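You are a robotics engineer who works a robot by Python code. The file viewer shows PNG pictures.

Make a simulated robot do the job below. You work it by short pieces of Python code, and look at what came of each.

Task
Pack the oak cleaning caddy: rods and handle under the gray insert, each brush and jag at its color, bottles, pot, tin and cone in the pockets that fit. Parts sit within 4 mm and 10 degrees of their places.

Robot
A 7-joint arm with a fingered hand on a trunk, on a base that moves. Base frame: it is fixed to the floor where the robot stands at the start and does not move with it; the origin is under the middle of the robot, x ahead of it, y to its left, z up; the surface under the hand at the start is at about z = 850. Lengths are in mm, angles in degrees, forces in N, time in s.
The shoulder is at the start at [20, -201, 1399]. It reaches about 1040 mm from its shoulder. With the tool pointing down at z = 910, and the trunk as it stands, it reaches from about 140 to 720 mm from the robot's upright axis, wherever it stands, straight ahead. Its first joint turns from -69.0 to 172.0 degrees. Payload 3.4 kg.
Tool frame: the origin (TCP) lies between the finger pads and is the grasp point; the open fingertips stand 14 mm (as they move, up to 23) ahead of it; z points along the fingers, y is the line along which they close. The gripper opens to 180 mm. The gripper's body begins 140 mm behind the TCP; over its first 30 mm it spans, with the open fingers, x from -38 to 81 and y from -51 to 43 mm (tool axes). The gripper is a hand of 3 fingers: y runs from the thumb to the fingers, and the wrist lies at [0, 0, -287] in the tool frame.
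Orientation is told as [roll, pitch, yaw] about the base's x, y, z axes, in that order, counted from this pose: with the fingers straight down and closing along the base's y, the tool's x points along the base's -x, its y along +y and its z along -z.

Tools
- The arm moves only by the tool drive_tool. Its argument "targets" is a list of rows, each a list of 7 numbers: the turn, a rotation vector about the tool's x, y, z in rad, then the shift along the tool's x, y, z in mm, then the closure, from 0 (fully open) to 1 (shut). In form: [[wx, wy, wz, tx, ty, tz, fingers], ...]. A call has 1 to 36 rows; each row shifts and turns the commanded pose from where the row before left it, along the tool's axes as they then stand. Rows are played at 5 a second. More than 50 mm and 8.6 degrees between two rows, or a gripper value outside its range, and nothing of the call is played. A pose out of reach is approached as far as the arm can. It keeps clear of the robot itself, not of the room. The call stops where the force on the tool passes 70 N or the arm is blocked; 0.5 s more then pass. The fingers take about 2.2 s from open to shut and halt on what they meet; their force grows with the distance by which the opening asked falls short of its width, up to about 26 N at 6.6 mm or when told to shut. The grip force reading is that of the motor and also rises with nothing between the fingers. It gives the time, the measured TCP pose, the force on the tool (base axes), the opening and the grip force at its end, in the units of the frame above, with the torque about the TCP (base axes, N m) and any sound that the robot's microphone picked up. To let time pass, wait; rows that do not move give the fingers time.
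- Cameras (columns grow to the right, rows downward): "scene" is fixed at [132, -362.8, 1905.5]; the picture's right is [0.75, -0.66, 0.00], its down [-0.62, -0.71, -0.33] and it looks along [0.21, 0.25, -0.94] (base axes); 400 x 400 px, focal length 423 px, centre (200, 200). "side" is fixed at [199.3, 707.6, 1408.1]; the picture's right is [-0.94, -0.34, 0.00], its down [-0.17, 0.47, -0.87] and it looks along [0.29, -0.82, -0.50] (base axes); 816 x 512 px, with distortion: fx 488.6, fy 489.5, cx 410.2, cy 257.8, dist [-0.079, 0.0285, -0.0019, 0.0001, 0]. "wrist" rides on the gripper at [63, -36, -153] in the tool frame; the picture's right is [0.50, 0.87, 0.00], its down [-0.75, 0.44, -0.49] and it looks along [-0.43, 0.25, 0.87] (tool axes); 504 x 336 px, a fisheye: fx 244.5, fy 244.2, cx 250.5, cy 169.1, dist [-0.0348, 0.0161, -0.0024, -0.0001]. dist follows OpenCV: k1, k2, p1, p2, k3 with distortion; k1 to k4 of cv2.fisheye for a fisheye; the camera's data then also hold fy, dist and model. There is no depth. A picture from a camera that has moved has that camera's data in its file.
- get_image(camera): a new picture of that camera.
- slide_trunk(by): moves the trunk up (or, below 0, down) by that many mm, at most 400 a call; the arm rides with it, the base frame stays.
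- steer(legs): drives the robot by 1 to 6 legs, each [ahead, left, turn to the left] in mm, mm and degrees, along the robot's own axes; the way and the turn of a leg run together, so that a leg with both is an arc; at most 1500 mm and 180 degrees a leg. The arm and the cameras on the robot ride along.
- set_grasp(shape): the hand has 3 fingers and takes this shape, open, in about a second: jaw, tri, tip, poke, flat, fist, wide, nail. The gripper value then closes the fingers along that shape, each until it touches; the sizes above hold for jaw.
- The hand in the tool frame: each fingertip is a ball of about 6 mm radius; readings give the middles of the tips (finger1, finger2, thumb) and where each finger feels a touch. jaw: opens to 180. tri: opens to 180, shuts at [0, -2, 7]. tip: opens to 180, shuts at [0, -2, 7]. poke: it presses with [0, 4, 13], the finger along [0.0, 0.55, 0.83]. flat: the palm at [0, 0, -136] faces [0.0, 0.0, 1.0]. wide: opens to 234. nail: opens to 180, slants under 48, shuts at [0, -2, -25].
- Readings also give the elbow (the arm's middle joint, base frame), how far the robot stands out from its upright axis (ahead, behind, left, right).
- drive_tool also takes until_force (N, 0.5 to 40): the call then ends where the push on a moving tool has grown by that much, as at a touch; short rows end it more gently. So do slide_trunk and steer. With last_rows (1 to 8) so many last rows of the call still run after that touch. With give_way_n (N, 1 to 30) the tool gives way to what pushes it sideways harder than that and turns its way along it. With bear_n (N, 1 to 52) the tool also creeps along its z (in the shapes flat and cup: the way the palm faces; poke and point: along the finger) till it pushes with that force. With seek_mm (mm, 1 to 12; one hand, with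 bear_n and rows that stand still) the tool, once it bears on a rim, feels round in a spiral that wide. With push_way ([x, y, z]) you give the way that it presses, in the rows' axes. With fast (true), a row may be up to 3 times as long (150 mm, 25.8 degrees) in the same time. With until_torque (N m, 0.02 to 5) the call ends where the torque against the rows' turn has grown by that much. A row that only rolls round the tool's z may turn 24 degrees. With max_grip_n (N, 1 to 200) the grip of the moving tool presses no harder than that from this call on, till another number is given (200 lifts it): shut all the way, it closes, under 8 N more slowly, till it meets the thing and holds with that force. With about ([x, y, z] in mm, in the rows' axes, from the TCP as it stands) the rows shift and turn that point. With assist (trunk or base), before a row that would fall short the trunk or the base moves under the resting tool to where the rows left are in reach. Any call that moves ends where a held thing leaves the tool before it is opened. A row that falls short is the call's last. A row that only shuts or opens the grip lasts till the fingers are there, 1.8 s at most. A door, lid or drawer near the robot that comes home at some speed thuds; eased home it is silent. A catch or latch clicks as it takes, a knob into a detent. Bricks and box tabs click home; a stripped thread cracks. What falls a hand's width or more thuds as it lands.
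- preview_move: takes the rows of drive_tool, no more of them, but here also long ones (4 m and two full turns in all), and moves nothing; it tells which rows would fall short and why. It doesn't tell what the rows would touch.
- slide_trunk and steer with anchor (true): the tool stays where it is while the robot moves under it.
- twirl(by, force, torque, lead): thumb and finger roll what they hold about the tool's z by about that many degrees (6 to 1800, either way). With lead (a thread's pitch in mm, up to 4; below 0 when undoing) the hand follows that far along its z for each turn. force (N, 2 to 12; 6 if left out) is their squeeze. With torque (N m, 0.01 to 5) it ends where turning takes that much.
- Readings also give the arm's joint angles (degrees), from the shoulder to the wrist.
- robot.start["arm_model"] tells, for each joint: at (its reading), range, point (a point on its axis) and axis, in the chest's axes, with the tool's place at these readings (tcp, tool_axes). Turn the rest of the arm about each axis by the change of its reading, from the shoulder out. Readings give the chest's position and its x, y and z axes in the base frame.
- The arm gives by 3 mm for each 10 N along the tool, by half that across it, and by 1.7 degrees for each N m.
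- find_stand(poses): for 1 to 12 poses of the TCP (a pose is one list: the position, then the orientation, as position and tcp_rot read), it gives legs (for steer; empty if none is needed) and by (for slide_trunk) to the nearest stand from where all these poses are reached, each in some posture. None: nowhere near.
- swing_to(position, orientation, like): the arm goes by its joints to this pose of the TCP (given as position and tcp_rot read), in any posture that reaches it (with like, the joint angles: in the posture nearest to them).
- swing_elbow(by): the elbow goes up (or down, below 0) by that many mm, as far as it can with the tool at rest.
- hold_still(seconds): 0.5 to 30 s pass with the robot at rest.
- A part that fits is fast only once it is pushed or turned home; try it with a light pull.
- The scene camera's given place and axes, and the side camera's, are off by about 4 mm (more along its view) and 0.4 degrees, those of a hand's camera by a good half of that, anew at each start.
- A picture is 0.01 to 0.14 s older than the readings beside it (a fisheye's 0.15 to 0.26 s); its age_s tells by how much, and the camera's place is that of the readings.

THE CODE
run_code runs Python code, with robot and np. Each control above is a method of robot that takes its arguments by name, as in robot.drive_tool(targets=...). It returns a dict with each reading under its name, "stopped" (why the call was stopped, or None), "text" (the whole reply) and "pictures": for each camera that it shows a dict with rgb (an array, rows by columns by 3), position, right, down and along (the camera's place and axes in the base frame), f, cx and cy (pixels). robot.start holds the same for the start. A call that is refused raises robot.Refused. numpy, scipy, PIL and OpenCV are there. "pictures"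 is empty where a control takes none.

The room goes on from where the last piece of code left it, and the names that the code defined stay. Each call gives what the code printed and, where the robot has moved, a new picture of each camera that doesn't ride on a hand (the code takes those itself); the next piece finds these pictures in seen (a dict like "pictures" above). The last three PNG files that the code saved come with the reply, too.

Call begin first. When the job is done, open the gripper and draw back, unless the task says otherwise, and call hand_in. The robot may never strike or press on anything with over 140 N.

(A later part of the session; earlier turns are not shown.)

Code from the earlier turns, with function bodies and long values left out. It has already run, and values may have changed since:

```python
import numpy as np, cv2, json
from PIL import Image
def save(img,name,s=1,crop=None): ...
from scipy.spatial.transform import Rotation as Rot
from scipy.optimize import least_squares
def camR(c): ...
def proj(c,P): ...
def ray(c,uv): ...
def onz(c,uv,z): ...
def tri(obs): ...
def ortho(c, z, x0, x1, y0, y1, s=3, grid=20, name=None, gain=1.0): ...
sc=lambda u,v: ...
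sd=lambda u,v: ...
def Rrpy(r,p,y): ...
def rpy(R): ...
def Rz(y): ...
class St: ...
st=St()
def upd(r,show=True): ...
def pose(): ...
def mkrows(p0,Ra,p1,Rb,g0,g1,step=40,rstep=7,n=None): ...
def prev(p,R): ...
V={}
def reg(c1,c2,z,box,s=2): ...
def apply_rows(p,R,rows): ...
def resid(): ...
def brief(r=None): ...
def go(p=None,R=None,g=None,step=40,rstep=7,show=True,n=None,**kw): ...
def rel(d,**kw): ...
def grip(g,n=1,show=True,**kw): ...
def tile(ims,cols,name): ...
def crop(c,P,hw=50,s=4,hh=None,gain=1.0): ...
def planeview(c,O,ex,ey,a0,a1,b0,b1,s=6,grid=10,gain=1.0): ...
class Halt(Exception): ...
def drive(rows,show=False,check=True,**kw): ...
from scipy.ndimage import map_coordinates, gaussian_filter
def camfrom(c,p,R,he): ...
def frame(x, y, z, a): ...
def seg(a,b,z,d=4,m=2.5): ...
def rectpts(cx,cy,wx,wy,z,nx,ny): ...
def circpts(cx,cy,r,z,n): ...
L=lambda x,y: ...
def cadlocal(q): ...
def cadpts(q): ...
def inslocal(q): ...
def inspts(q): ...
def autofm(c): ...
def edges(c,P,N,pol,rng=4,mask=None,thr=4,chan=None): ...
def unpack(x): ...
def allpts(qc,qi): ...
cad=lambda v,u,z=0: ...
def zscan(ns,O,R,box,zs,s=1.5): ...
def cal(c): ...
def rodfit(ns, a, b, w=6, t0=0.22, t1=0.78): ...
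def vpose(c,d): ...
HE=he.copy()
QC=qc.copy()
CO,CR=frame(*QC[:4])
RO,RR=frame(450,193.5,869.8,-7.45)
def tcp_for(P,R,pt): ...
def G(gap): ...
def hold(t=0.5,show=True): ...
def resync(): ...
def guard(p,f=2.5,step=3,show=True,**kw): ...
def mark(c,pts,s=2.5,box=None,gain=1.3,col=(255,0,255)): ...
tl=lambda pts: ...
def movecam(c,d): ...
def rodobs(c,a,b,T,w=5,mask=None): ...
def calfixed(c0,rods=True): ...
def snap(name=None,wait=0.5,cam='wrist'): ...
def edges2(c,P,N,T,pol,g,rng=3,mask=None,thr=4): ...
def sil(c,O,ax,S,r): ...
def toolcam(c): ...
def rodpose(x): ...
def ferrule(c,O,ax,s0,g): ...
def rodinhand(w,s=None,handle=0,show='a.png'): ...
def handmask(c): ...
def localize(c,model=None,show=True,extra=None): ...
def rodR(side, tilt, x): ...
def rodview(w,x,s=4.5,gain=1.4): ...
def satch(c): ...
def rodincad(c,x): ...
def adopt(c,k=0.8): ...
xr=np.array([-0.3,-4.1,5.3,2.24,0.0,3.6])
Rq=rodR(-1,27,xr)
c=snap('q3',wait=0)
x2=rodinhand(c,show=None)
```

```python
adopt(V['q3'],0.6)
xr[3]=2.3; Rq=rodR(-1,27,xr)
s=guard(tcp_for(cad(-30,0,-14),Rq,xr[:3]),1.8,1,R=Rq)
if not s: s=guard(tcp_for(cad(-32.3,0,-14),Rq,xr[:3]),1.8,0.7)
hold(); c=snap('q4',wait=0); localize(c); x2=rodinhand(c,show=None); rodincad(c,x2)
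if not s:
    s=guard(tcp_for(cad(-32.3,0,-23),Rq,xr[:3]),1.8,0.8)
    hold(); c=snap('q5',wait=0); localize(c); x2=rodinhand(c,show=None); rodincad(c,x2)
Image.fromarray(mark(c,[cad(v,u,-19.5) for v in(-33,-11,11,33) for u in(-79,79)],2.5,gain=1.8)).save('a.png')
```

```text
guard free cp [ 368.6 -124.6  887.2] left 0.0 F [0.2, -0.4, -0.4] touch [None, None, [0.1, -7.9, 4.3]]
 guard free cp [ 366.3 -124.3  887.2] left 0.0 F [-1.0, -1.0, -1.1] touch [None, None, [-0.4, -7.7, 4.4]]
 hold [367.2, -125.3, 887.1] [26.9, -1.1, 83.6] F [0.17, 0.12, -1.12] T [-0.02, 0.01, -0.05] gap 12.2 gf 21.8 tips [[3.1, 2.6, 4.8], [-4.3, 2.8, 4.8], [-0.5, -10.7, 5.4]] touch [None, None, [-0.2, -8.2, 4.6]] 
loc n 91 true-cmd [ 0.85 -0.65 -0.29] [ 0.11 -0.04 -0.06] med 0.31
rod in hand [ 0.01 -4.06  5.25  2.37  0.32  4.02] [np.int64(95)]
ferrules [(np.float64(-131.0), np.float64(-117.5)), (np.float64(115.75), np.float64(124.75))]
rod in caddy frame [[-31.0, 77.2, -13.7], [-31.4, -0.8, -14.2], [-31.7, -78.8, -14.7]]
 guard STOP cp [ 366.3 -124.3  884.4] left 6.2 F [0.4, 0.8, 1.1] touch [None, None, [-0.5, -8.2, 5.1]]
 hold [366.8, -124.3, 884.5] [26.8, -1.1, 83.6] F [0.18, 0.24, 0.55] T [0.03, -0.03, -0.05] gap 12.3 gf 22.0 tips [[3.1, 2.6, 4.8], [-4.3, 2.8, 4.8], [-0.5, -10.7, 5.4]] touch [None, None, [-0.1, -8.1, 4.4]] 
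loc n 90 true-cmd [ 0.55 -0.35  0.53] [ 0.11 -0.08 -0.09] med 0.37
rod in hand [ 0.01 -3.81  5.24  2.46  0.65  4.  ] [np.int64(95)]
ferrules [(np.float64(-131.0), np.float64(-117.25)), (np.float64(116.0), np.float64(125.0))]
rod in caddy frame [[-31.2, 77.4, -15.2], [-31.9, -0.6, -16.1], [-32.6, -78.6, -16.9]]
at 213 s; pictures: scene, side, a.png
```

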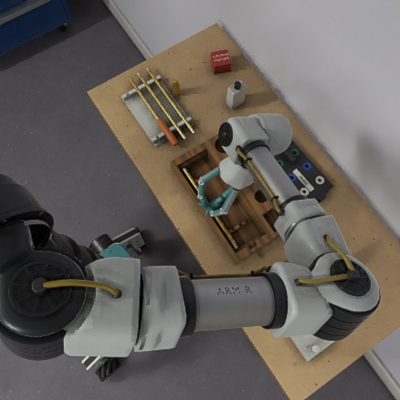

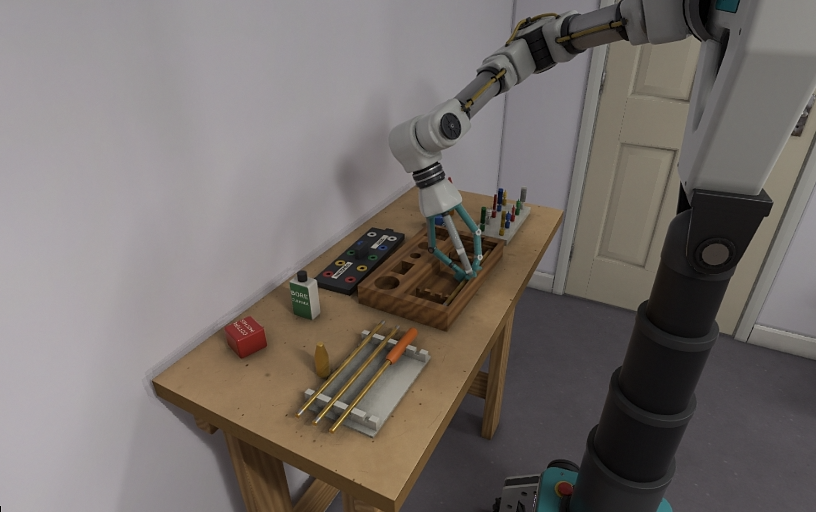

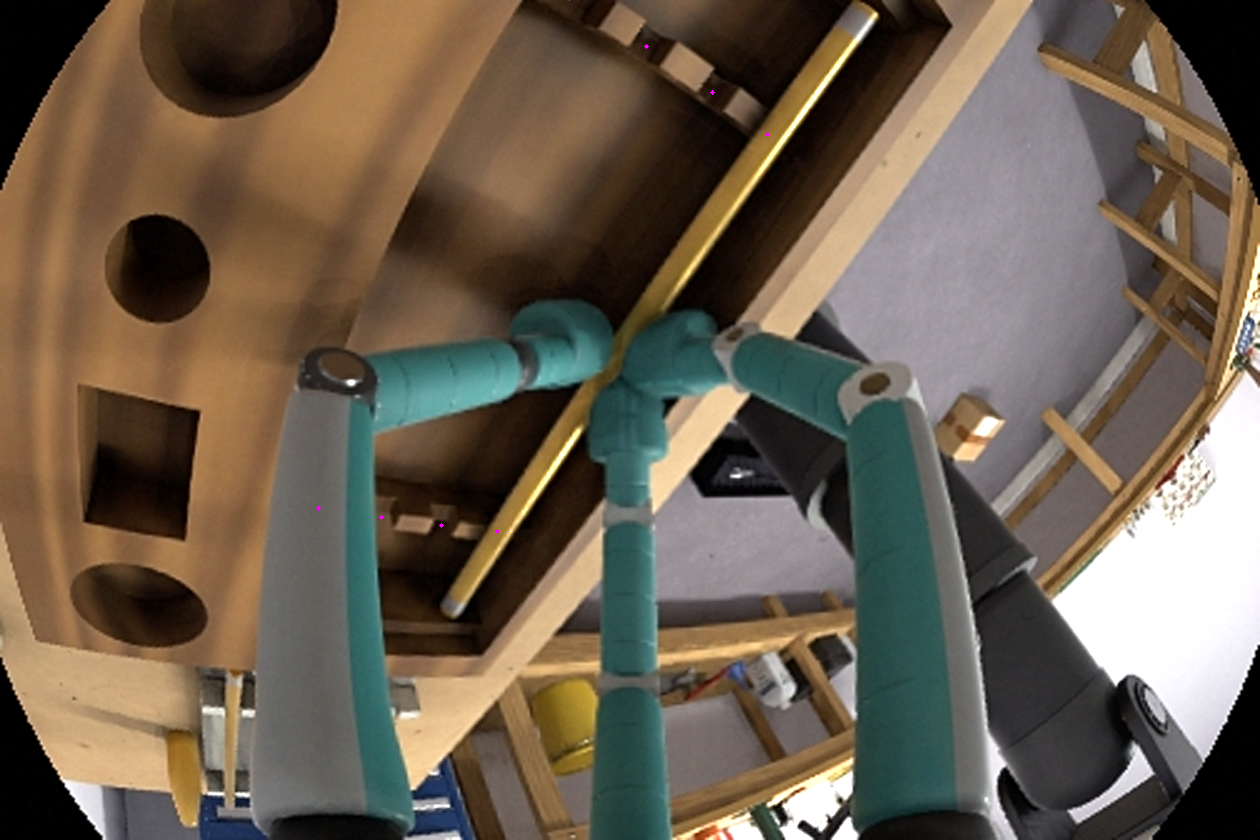

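```python
ims=[planeview(V[n]['cal'],CO+[0,0,-19.5],-CR[:,1],-CR[:,0],*b,-50,50,8,5,2.0) for b,ns in [((-90,-68),['c3','d9','d1','e2']),((68,90),['c2','d2','d4','c1'])] for n in ns]
tile(ims,8,'b.png')
for d in [(-0.8,0,-0.3),(-0.8,0,-0.8),(0,0,-1.0)]:
    rel(CR@np.array(d),show=False); r=hold()
    if np.linalg.norm(r['mean force'])>3.5: break
c=snap('q6',wait=0); localize(c); x2=rodinhand(c,show=None); rodincad(c,x2)
```

```text
hold [366.1, -124.9, 884.7] [26.8, -1.2, 83.6] F [2.97, -0.3, -0.31] T [0.01, 0.01, -0.05] gap 12.7 gf 22.3 tips [[3.1, 2.6, 4.8], [-4.7, 1.7, 5.6], [0.2, -11.9, 4.9]] touch [None, None, [0.2, -9.5, 5.0]] 
 hold [366.0, -124.8, 884.3] [26.8, -1.2, 83.6] F [4.1, -1.03, 0.4] T [0.02, 0.05, -0.02] gap 12.7 gf 22.0 tips [[3.1, 2.6, 4.8], [-4.6, 2.2, 4.1], [0.2, -11.9, 4.9]] touch [None, None, [-0.2, -9.4, 4.4]] 
loc n 89 true-cmd [ 1.53 -0.5   1.33] [ 0.15 -0.17 -0.14] med 0.34
rod in hand [ 0.02 -4.26  5.27  3.14  1.79  3.99] [np.int64(95)]
ferrules [(np.float64(-131.0), np.float64(-117.0)), (np.float64(116.0), np.float64(125.25))]
rod in caddy frame [[-29.8, 77.4, -14.7], [-32.1, -0.6, -16.6], [-34.4, -78.5, -18.5]]
at 215 s; pictures: scene, side, b.png
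```

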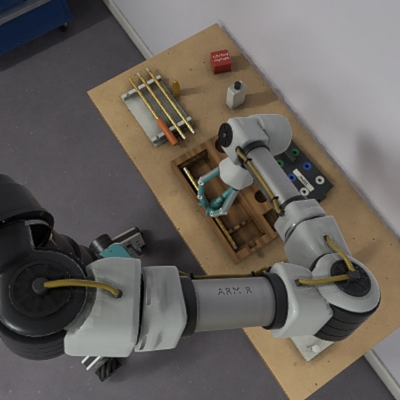

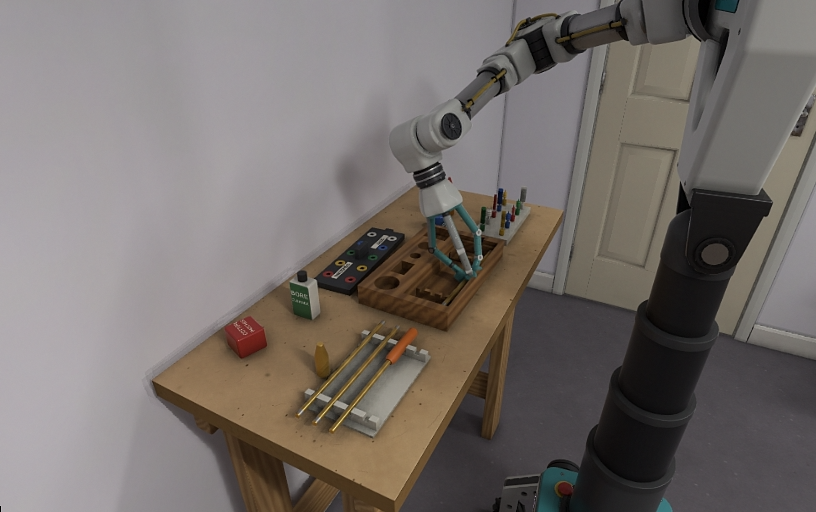

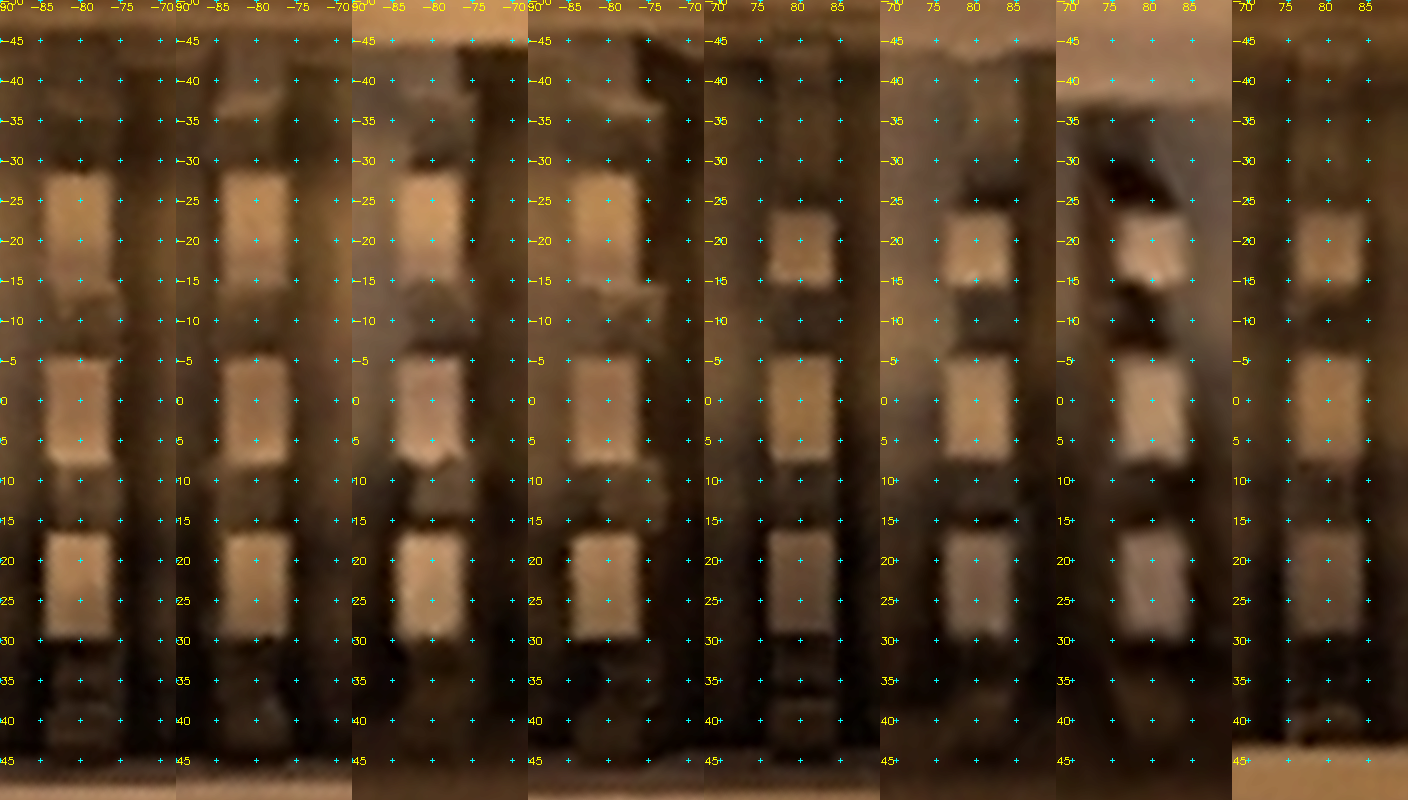

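```python
rel(CR@np.array([1.0,0,0]),show=False); hold()
c=snap('q7',wait=0); localize(c); x2=rodinhand(c,show=None); rodincad(c,x2)
def cradles(c,z=-19.5,gain=2.0):
    return [planeview(c['cal'],CO+[0,0,z],-CR[:,1],-CR[:,0],*b,-50,55,7,5,gain) for b in [(-140,-65),(65,140)]]
s1=snap(cam='scene',wait=0)
tile(cradles(c),2,'a.png')
Image.fromarray(planeview(s1['cal'],CO+[0,0,-17],-CR[:,1],-CR[:,0],-140,140,-50,55,5,10,1.6)).save('b.png')
```

```text
hold [366.2, -124.8, 884.2] [26.9, -1.1, 83.6] F [2.25, -0.68, -0.57] T [0.0, -0.02, -0.02] gap 12.7 gf 22.3 tips [[3.1, 2.6, 4.8], [-5.0, 3.1, 4.7], [0.4, -11.0, 5.7]] touch [None, None, [0.4, -8.7, 4.9]] 
loc n 90 true-cmd [ 0.74 -0.35  1.25] [ 0.12 -0.09 -0.13] med 0.33
rod in hand [ 0.02 -4.18  5.26  3.12  1.93  3.99] [np.int64(95)]
ferrules [(np.float64(-131.0), np.float64(-116.5)), (np.float64(116.0), np.float64(125.5))]
rod in caddy frame [[-29.7, 77.4, -14.6], [-32.0, -0.5, -16.6], [-34.4, -78.5, -18.7]]
at 215 s; pictures: scene, side, a.png, b.png
```

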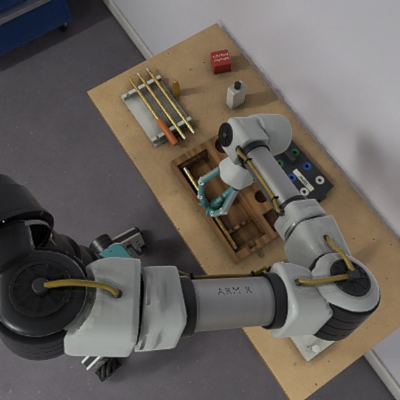

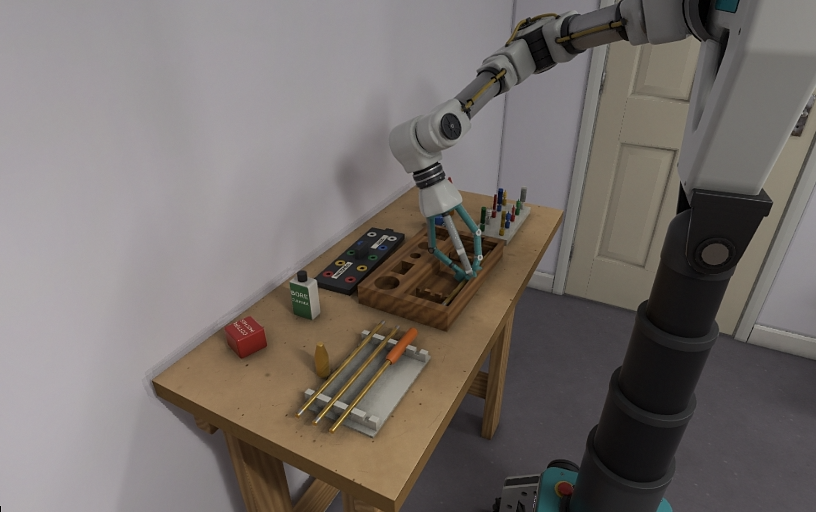

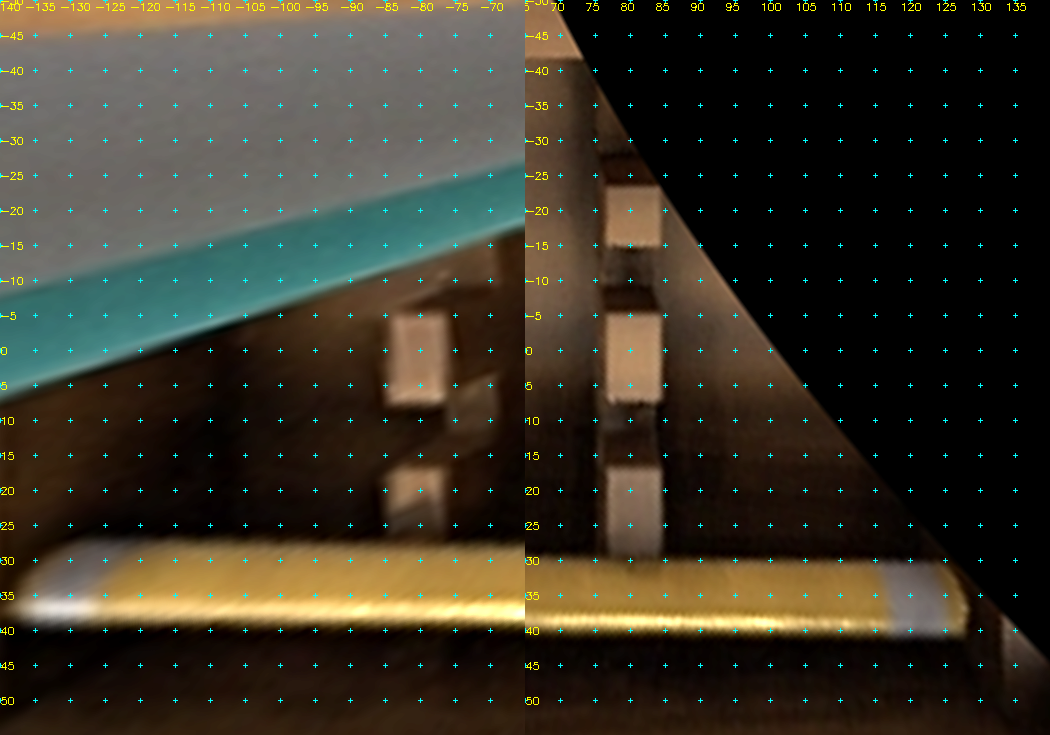

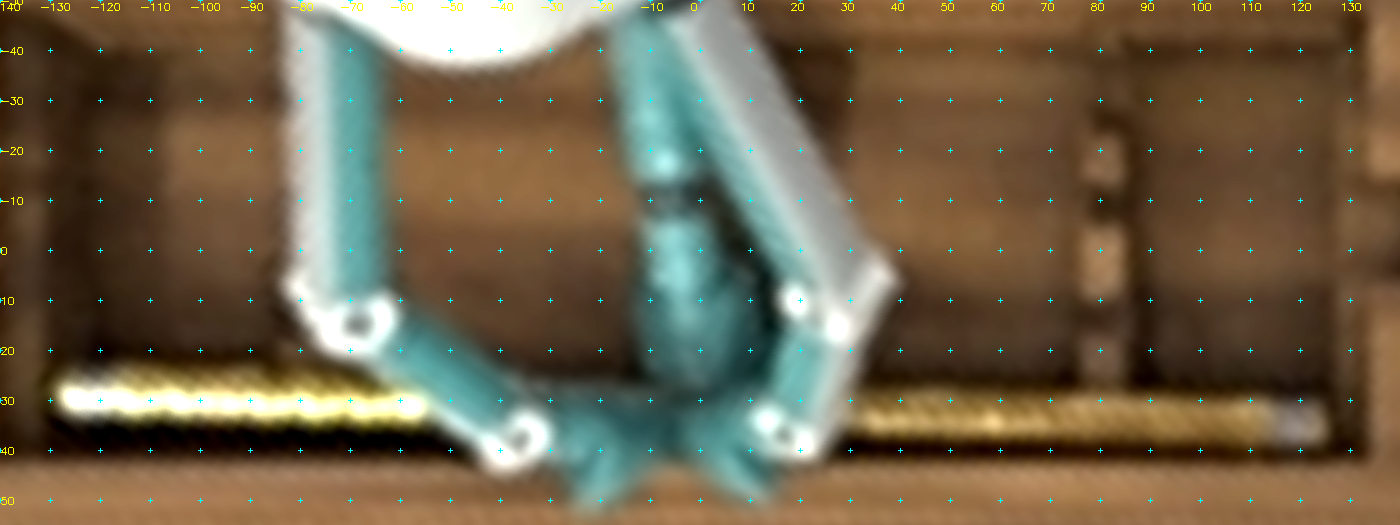

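```python
def turn_about(pt,rv,d=(0,0,0),n=2,**kw):
    P=st.cp+st.cR@np.array(pt,float); R=Rot.from_rotvec(np.radians(rv)).as_matrix()@st.cR
    return go(P-R@np.array(pt,float)+np.array(d,float),R,n=n,**kw)
rel(CR@np.array([0.3,0,1.2]),show=False)
turn_about(xr[:3],[0,0,1.7],n=3,show=False); hold()
rel([0,0,-1.5],show=False); hold()
c=snap('q7',wait=0); localize(c); x2=rodinhand(c,show=None); rodincad(c,x2)
s1=snap(cam='scene',wait=0)
tile(cradles(c),2,'a.png')
Image.fromarray(planeview(s1['cal'],CO+[0,0,-17],-CR[:,1],-CR[:,0],-140,140,-50,55,5,10,1.2)).save('b.png')
```

```text
hold [366.4, -124.5, 884.6] [27.0, -1.3, 84.9] F [2.65, 0.03, -0.24] T [-0.01, 0.0, -0.03] gap 12.6 gf 22.3 tips [[3.1, 2.6, 4.8], [-4.8, 2.0, 5.4], [0.4, -11.0, 5.7]] touch [None, None, [0.2, -8.0, 4.8]] 
 hold [366.4, -125.3, 883.7] [27.0, -1.3, 84.9] F [2.24, -0.55, 1.19] T [0.02, -0.03, -0.04] gap 12.6 gf 22.1 tips [[3.1, 2.6, 4.8], [-5.3, 2.4, 4.8], [0.4, -11.0, 5.7]] touch [None, None, [-0.1, -7.6, 4.3]] 
loc n 87 true-cmd [0.8  0.06 1.8 ] [ 0.23  0.04 -0.36] med 0.37
rod in hand [ 0.01 -3.94  5.25  4.02  1.74  4.  ] [np.int64(95)]
ferrules [(np.float64(-131.0), np.float64(-117.25)), (np.float64(116.0), np.float64(125.0))]
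rod in caddy frame [[-30.6, 77.8, -14.9], [-31.9, -0.1, -16.3], [-33.2, -78.1, -17.6]]
at 218 s; pictures: scene, side, a.png, b.png
```

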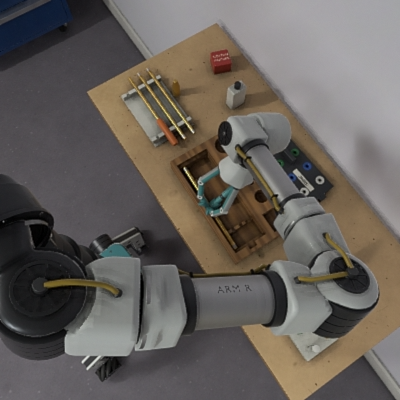

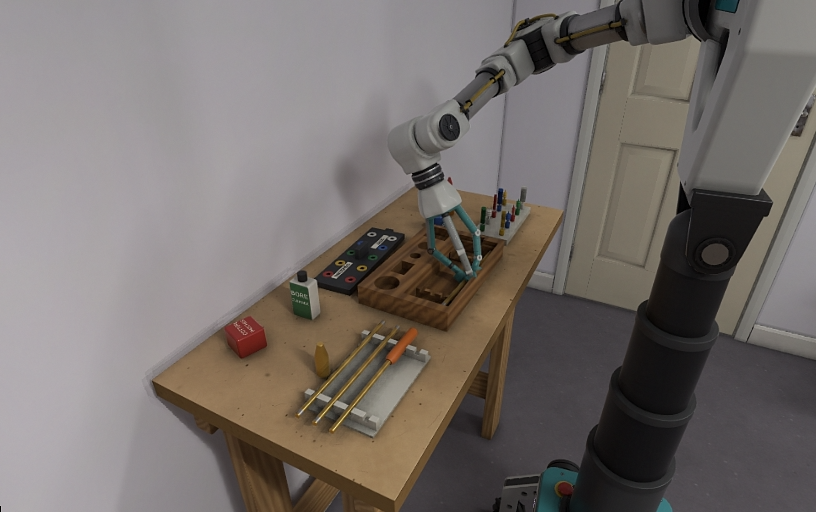

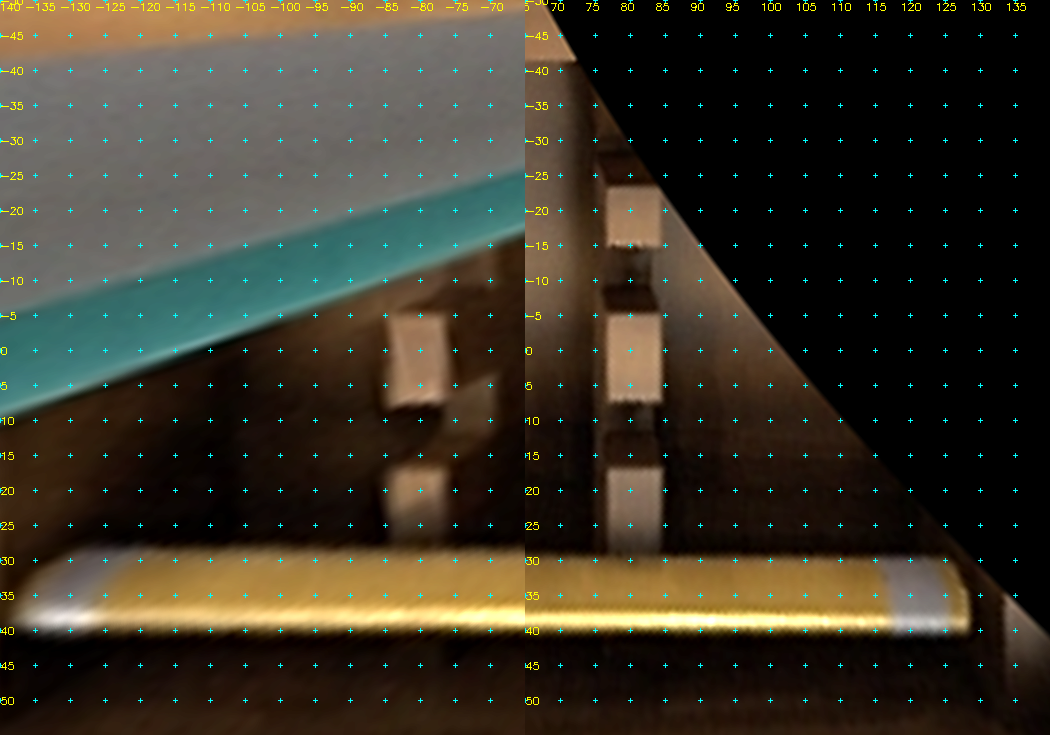

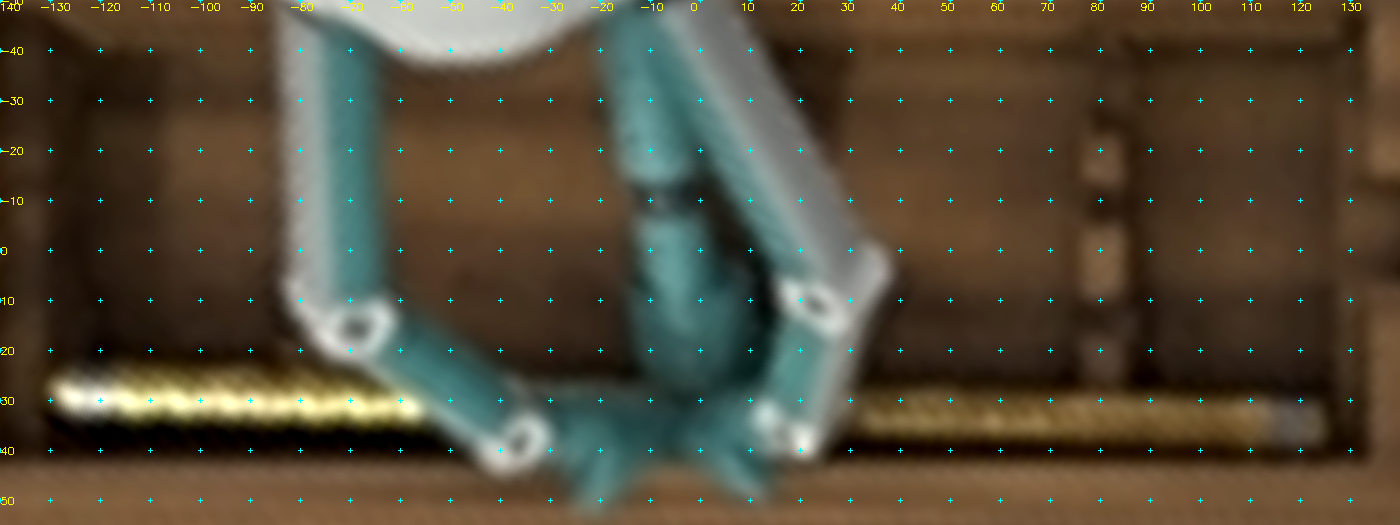

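```python
turn_about(xr[:3],CR[:,1]*5,d=[0,0,0.5],n=4,show=False); r=hold()
turn_about(xr[:3],[0,0,1.0],n=2,show=False); r=hold()
for i in range(3):
    F=CR.T@np.array(r['mean force'])
    d=np.array([-0.7 if F[0]<1.8 else 0,0,-1.0 if F[2]<1.5 else 0])
    if not d.any(): break
    rel(CR@d,show=False); r=hold()
c=snap('q8',wait=0); localize(c); x2=rodinhand(c,show=None); rodincad(c,x2)
s1=snap(cam='scene',wait=0)
tile(cradles(c),2,'a.png')
Image.fromarray(planeview(s1['cal'],CO+[0,0,-17],-CR[:,1],-CR[:,0],-140,140,-50,55,5,10,1.2)).save('b.png')
```

```text
hold [366.6, -125.1, 883.6] [32.0, -1.4, 85.1] F [0.84, -0.39, -1.08] T [0.01, 0.04, -0.01] gap 12.6 gf 22.1 tips [[3.1, 2.6, 4.8], [-5.3, 2.4, 4.8], [0.4, -11.0, 5.7]] touch [None, None, [0.2, -8.1, 5.1]] 
 hold [366.7, -124.9, 883.6] [32.1, -1.6, 86.2] F [1.58, -0.53, -0.74] T [0.0, 0.01, -0.04] gap 12.6 gf 21.9 tips [[3.1, 2.6, 4.8], [-5.3, 2.4, 4.8], [0.4, -11.0, 5.7]] touch [None, None, [0.4, -8.1, 5.0]] 
 hold [366.5, -124.7, 883.8] [32.1, -1.6, 86.2] F [2.55, 0.08, 0.25] T [-0.03, 0.03, -0.04] gap 12.6 gf 21.9 tips [[3.1, 2.6, 4.8], [-4.6, 2.8, 5.2], [0.4, -11.0, 5.7]] touch [None, None, [-0.6, -8.4, 4.4]] 
 hold [366.5, -124.8, 883.8] [32.1, -1.6, 86.2] F [2.7, 0.19, 0.21] T [-0.03, 0.02, -0.02] gap 12.6 gf 21.9 tips [[3.1, 2.6, 4.8], [-4.6, 2.8, 5.2], [0.4, -11.0, 5.7]] touch [None, None, [0.1, -7.9, 5.0]] 
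 hold [366.5, -124.9, 883.3] [32.1, -1.6, 86.2] F [2.91, 0.37, 1.12] T [-0.01, -0.02, -0.05] gap 12.6 gf 22.3 tips [[3.1, 2.6, 4.8], [-4.6, 2.8, 5.2], [0.4, -11.0, 5.7]] touch [None, None, [0.2, -7.9, 5.0]] 
loc n 84 true-cmd [0.94 0.18 1.89] [ 0.28  0.12 -0.05] med 0.43
rod in hand [ 0.02 -4.07  5.26  4.15  3.27  3.99] [np.int64(93)]
ferrules [(np.float64(-131.0), np.float64(-119.0)), (np.float64(115.5), np.float64(130.75))]
rod in caddy frame [[-31.5, 78.0, -15.8], [-32.4, 0.0, -18.8], [-33.3, -77.9, -21.7]]
at 224 s; pictures: scene, side, a.png, b.png
```

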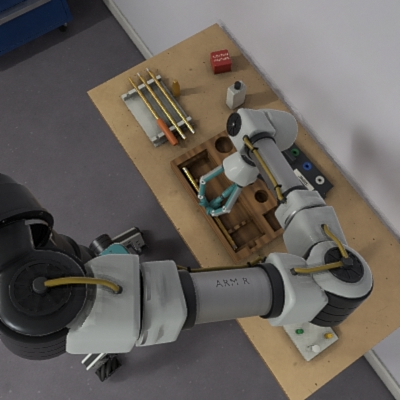

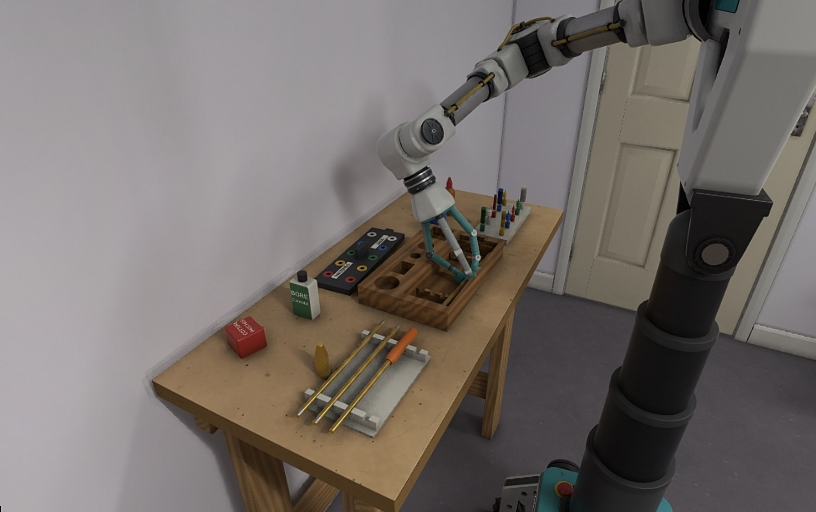

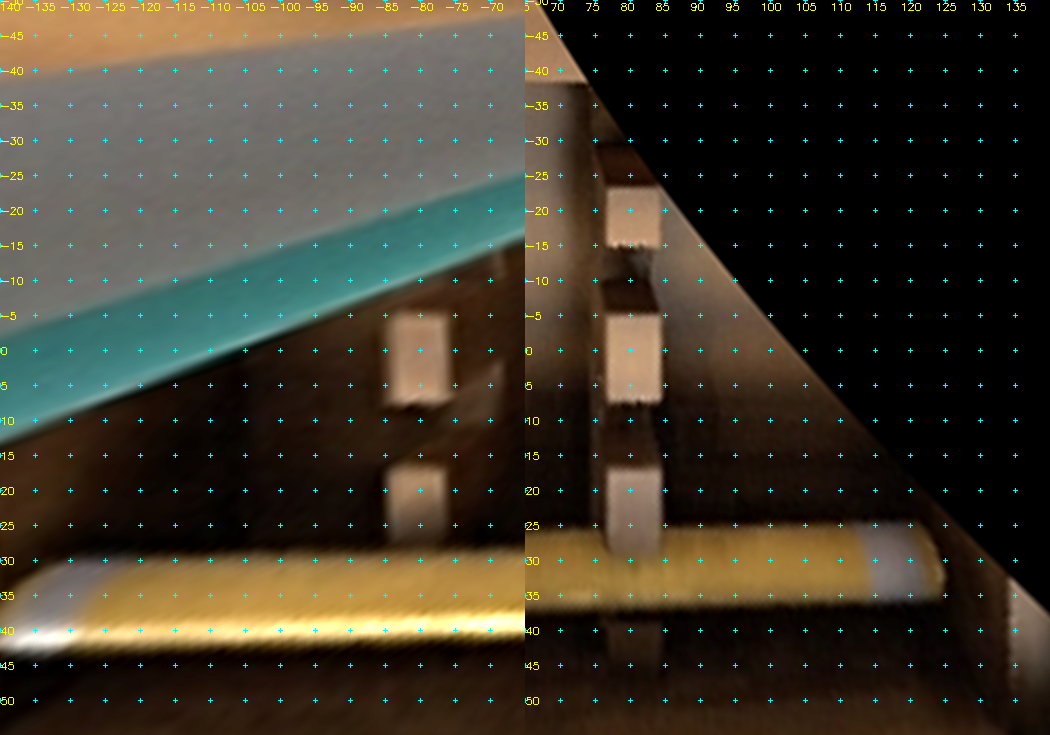

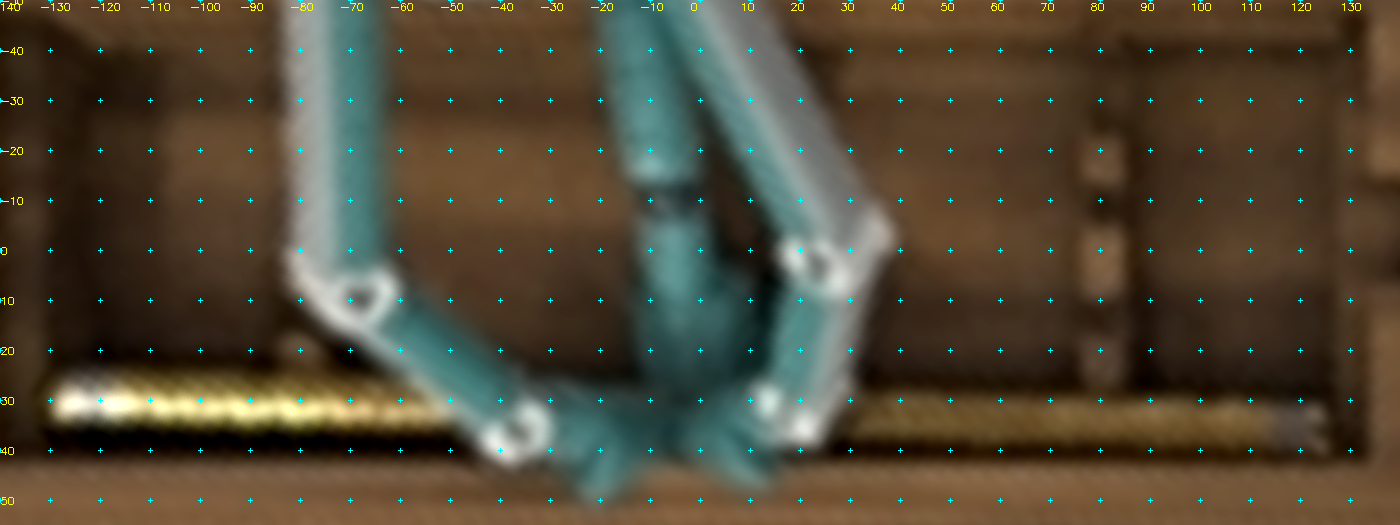

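```python
p1=st.cp+CR@np.array([3.0,0,2.0])
rows=mkrows(st.cp,st.cR,p1,st.cR,G(18),G(18),n=1)
drive(rows,show=True); hold()
rel(CR@np.array([1.5,0,10]),step=3); hold()
rel(CR@np.array([3,0,40]),step=10)
go(cad(0,0,70),81.6,g=G(60),rstep=5)
c=snap('q9'); localize(c)
im=planeview(c['cal'],CO+[0,0,-21],-CR[:,1],-CR[:,0],-145,145,-55,55,5,10,1.8)
s1=snap(cam='scene',wait=0)
tile([im,planeview(s1['cal'],CO+[0,0,-21],-CR[:,1],-CR[:,0],-145,145,-55,55,5,10,1.4)],1,'a.png')
```

```text
t 224.3 p [369.7, -125.4, 881.7] rot [32.1, -1.6, 86.2] res [ 0.8 -0.7 -0.9  0.2  0.1 -0. ] F [0.4, -0.4, 0.9] gap 18.6 gf 0.0  {'touch': [None, [-7.8, 4.5, 5.5], [-1.4, -9.0, 6.4]]}
 hold [369.6, -125.5, 881.6] [32.1, -1.6, 86.3] F [0.53, -0.25, 0.74] T [-0.04, 0.0, -0.01] gap 18.4 gf 0.1 tips [[4.3, 5.1, 5.0], [-6.8, 3.9, 4.8], [0.3, -14.5, 6.7]] touch [None, [-8.1, 4.6, 5.4], [-1.5, -9.7, 6.4]] 
t 226.9 p [371.3, -123.3, 892.2] rot [32.1, -1.6, 86.2] res [ 0.9  1.6 -0.4  0.2  0.1 -0. ] F [3.0, -1.3, 0.5] gap 18.0 gf 0.2  {'touch': [None, [-17.9, 14.0, 7.8], None]}
 hold [371.5, -123.2, 892.2] [32.1, -1.6, 86.2] F [2.73, -1.41, 0.7] T [-0.01, 0.03, -0.02] gap 17.9 gf 0.1 tips [[13.3, 7.9, 7.2], [-12.3, 6.8, 7.0], [0.3, -15.1, 6.9]] touch [None, [-18.5, 13.8, 8.0], None] 
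t 229.0 p [372.8, -125.7, 932.9] rot [32.1, -1.6, 86.3] res [-0.5 -0.3  0.3  0.2  0.1  0.1] F [0.6, -0.4, 0.6] gap 19.1 gf 0.1  
t 230.9 p [400.1, -128.9, 964.7] rot [0.0, 0.1, 81.3] res [ 0.5 -0.2  0.1 -0.1  0.  -0.3] F [0.2, 0.7, -0.4] gap 59.0 gf 0.1  
loc n 80 true-cmd [0.15 0.27 0.85] [-0.03  0.12 -0.23] med 0.32
at 231 s; pictures: scene, side, a.png
```

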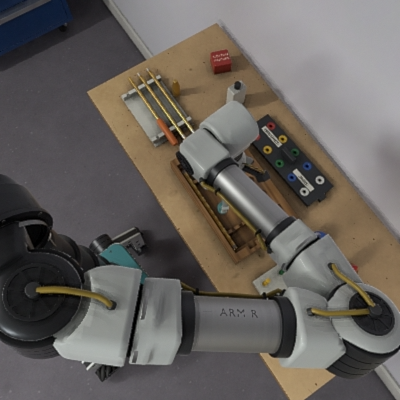

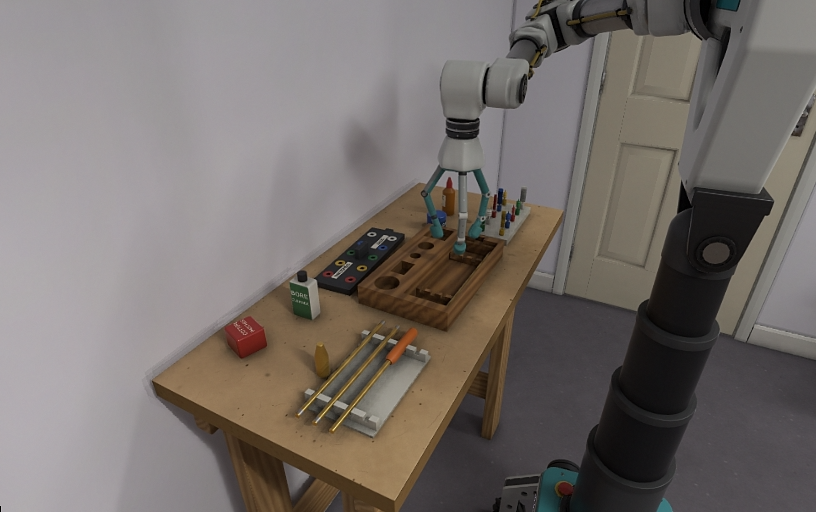

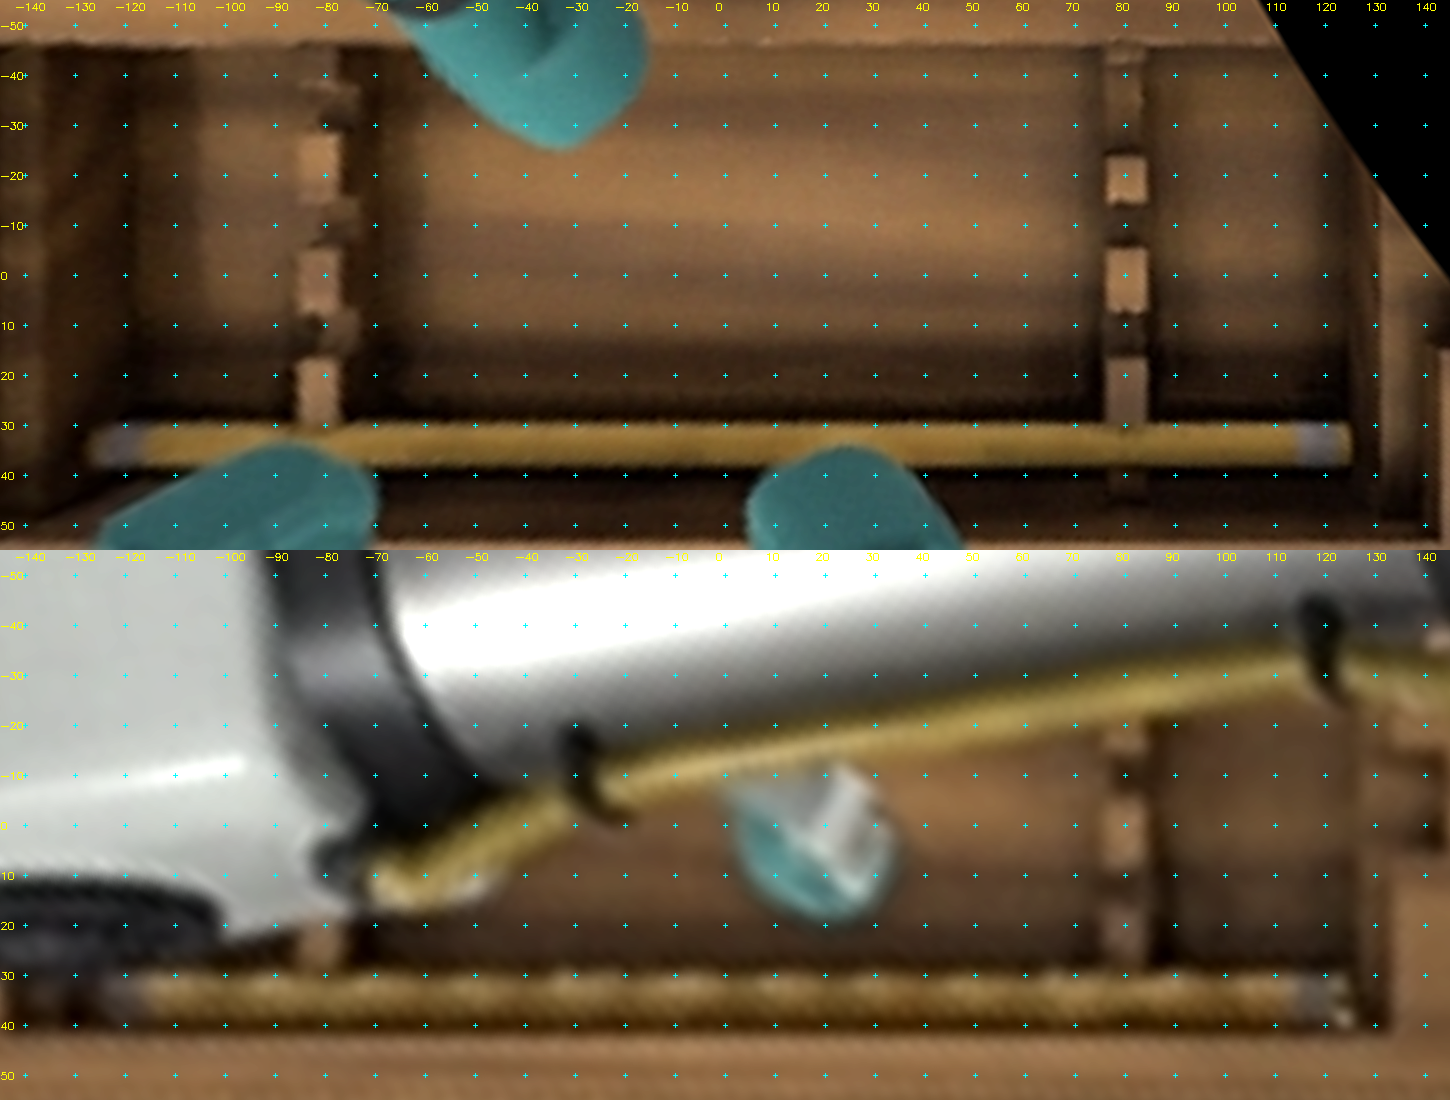

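```python
adopt(V['q9'],0.6)
RODPT=np.array([0,-4.0,5.8])
go(cad(0,100,100),0,g=G(26),show=False)
Rp=Rz(-97.45); P2=RO+RR@[-15,-8,0]; T2=tcp_for(P2,Rp,RODPT)
go(T2+[0,0,110],Rp); go(T2+[0,0,25])
c=snap('p4'); 
Image.fromarray(mark(c,[RO+RR@[-15,u,0] for u in (-126,-80,-35,-8,40,80,126)])).save('a.png')
s=guard(T2,2.0,3); hold()
if not s:
    grip(1.0,1,max_grip_n=24); hold(1.0)
    c0=snap('p5',wait=0)
    rel((0,0,4),step=2); hold(); hold(); hold()
    c=snap('p6',wait=0); s1=snap(cam='side',wait=0)
    x0=np.array([0,-4,5.5,0,0,3.8])
    tile([rodview(c0,x0,6),rodview(c,x0,6)],1,'b.png')
```

```text
t 237.7 p [439.5, 188.4, 986.4] rot [0.0, -0.3, -97.6] res [ 1.4  1.4  0.8 -0.3  0.  -0.1] F [-0.8, 0.2, -0.1] gap 26.0 gf 0.1  
t 238.8 p [437.9, 185.1, 902.9] rot [0.0, -0.3, -97.5] res [-0.2 -1.9  2.3 -0.3  0.  -0. ] F [0.4, -0.2, 0.1] gap 26.0 gf 0.0  
 guard free cp [438.1 187.  875.6] left 0.0 F [0.2, -0.7, -0.6] touch None
 hold [436.8, 187.2, 877.6] [0.1, -0.2, -97.5] F [0.08, 0.12, 0.15] T [-0.01, 0.04, 0.03] gap 26.0 gf 0.1 tips [[15.7, 10.4, 6.3], [-15.6, 9.4, 6.3], [-0.3, -19.5, 6.4]] touch None 
t 243.4 p [436.9, 187.1, 877.4] rot [0.1, -0.2, -97.5] res [-1.2  0.1  1.8 -0.2 -0.1 -0. ] F [-0.1, -0.1, -0.05] gap 10.7 gf 24.0  {'touch': [[2.7, 1.7, 6.0], [-1.8, 1.4, 6.1], [-0.1, -7.5, 6.5]]}
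 hold [436.8, 187.1, 877.4] [0.1, -0.2, -97.5] F [0.01, 0.1, 0.2] T [0.03, -0.03, 0.01] gap 10.9 gf 24.0 tips [[3.0, 3.6, 4.6], [-2.7, 4.0, 6.4], [0.6, -9.6, 5.4]] touch [None, None, [-0.3, -6.8, 4.8]] 
t 245.2 p [438.5, 187.4, 880.6] rot [0.1, -0.2, -97.5] res [ 0.4  0.4  1.  -0.2 -0.1 -0. ] F [-0.7, -1.1, -1.3] gap 10.9 gf 23.7  {'touch': [None, None, [-0.1, -6.3, 5.2]]}
 hold [438.6, 187.4, 880.7] [0.1, -0.2, -97.5] F [0.13, -0.18, -0.14] T [0.02, -0.01, -0.04] gap 10.9 gf 24.3 tips [[3.0, 3.6, 4.6], [-2.6, 4.3, 6.9], [0.6, -9.6, 5.4]] touch [None, None, [0.9, -7.2, 5.2]] 
 hold [438.6, 187.4, 880.7] [0.1, -0.2, -97.5] F [-0.02, 0.36, -0.6] T [0.04, 0.02, -0.02] gap 10.9 gf 23.9 tips [[3.0, 3.6, 4.6], [-3.0, 4.0, 6.2], [0.6, -9.6, 5.4]] touch [None, None, [-0.4, -6.9, 4.6]] 
 hold [438.6, 187.4, 880.7] [0.1, -0.2, -97.5] F [0.17, -0.07, -0.56] T [0.05, 0.03, -0.01] gap 10.9 gf 24.0 tips [[3.0, 3.6, 4.6], [-3.0, 4.0, 6.2], [0.6, -9.6, 5.4]] touch [None, None, [-1.0, -7.1, 5.6]]
at 247 s; pictures: scene, side, a.png, b.png
```

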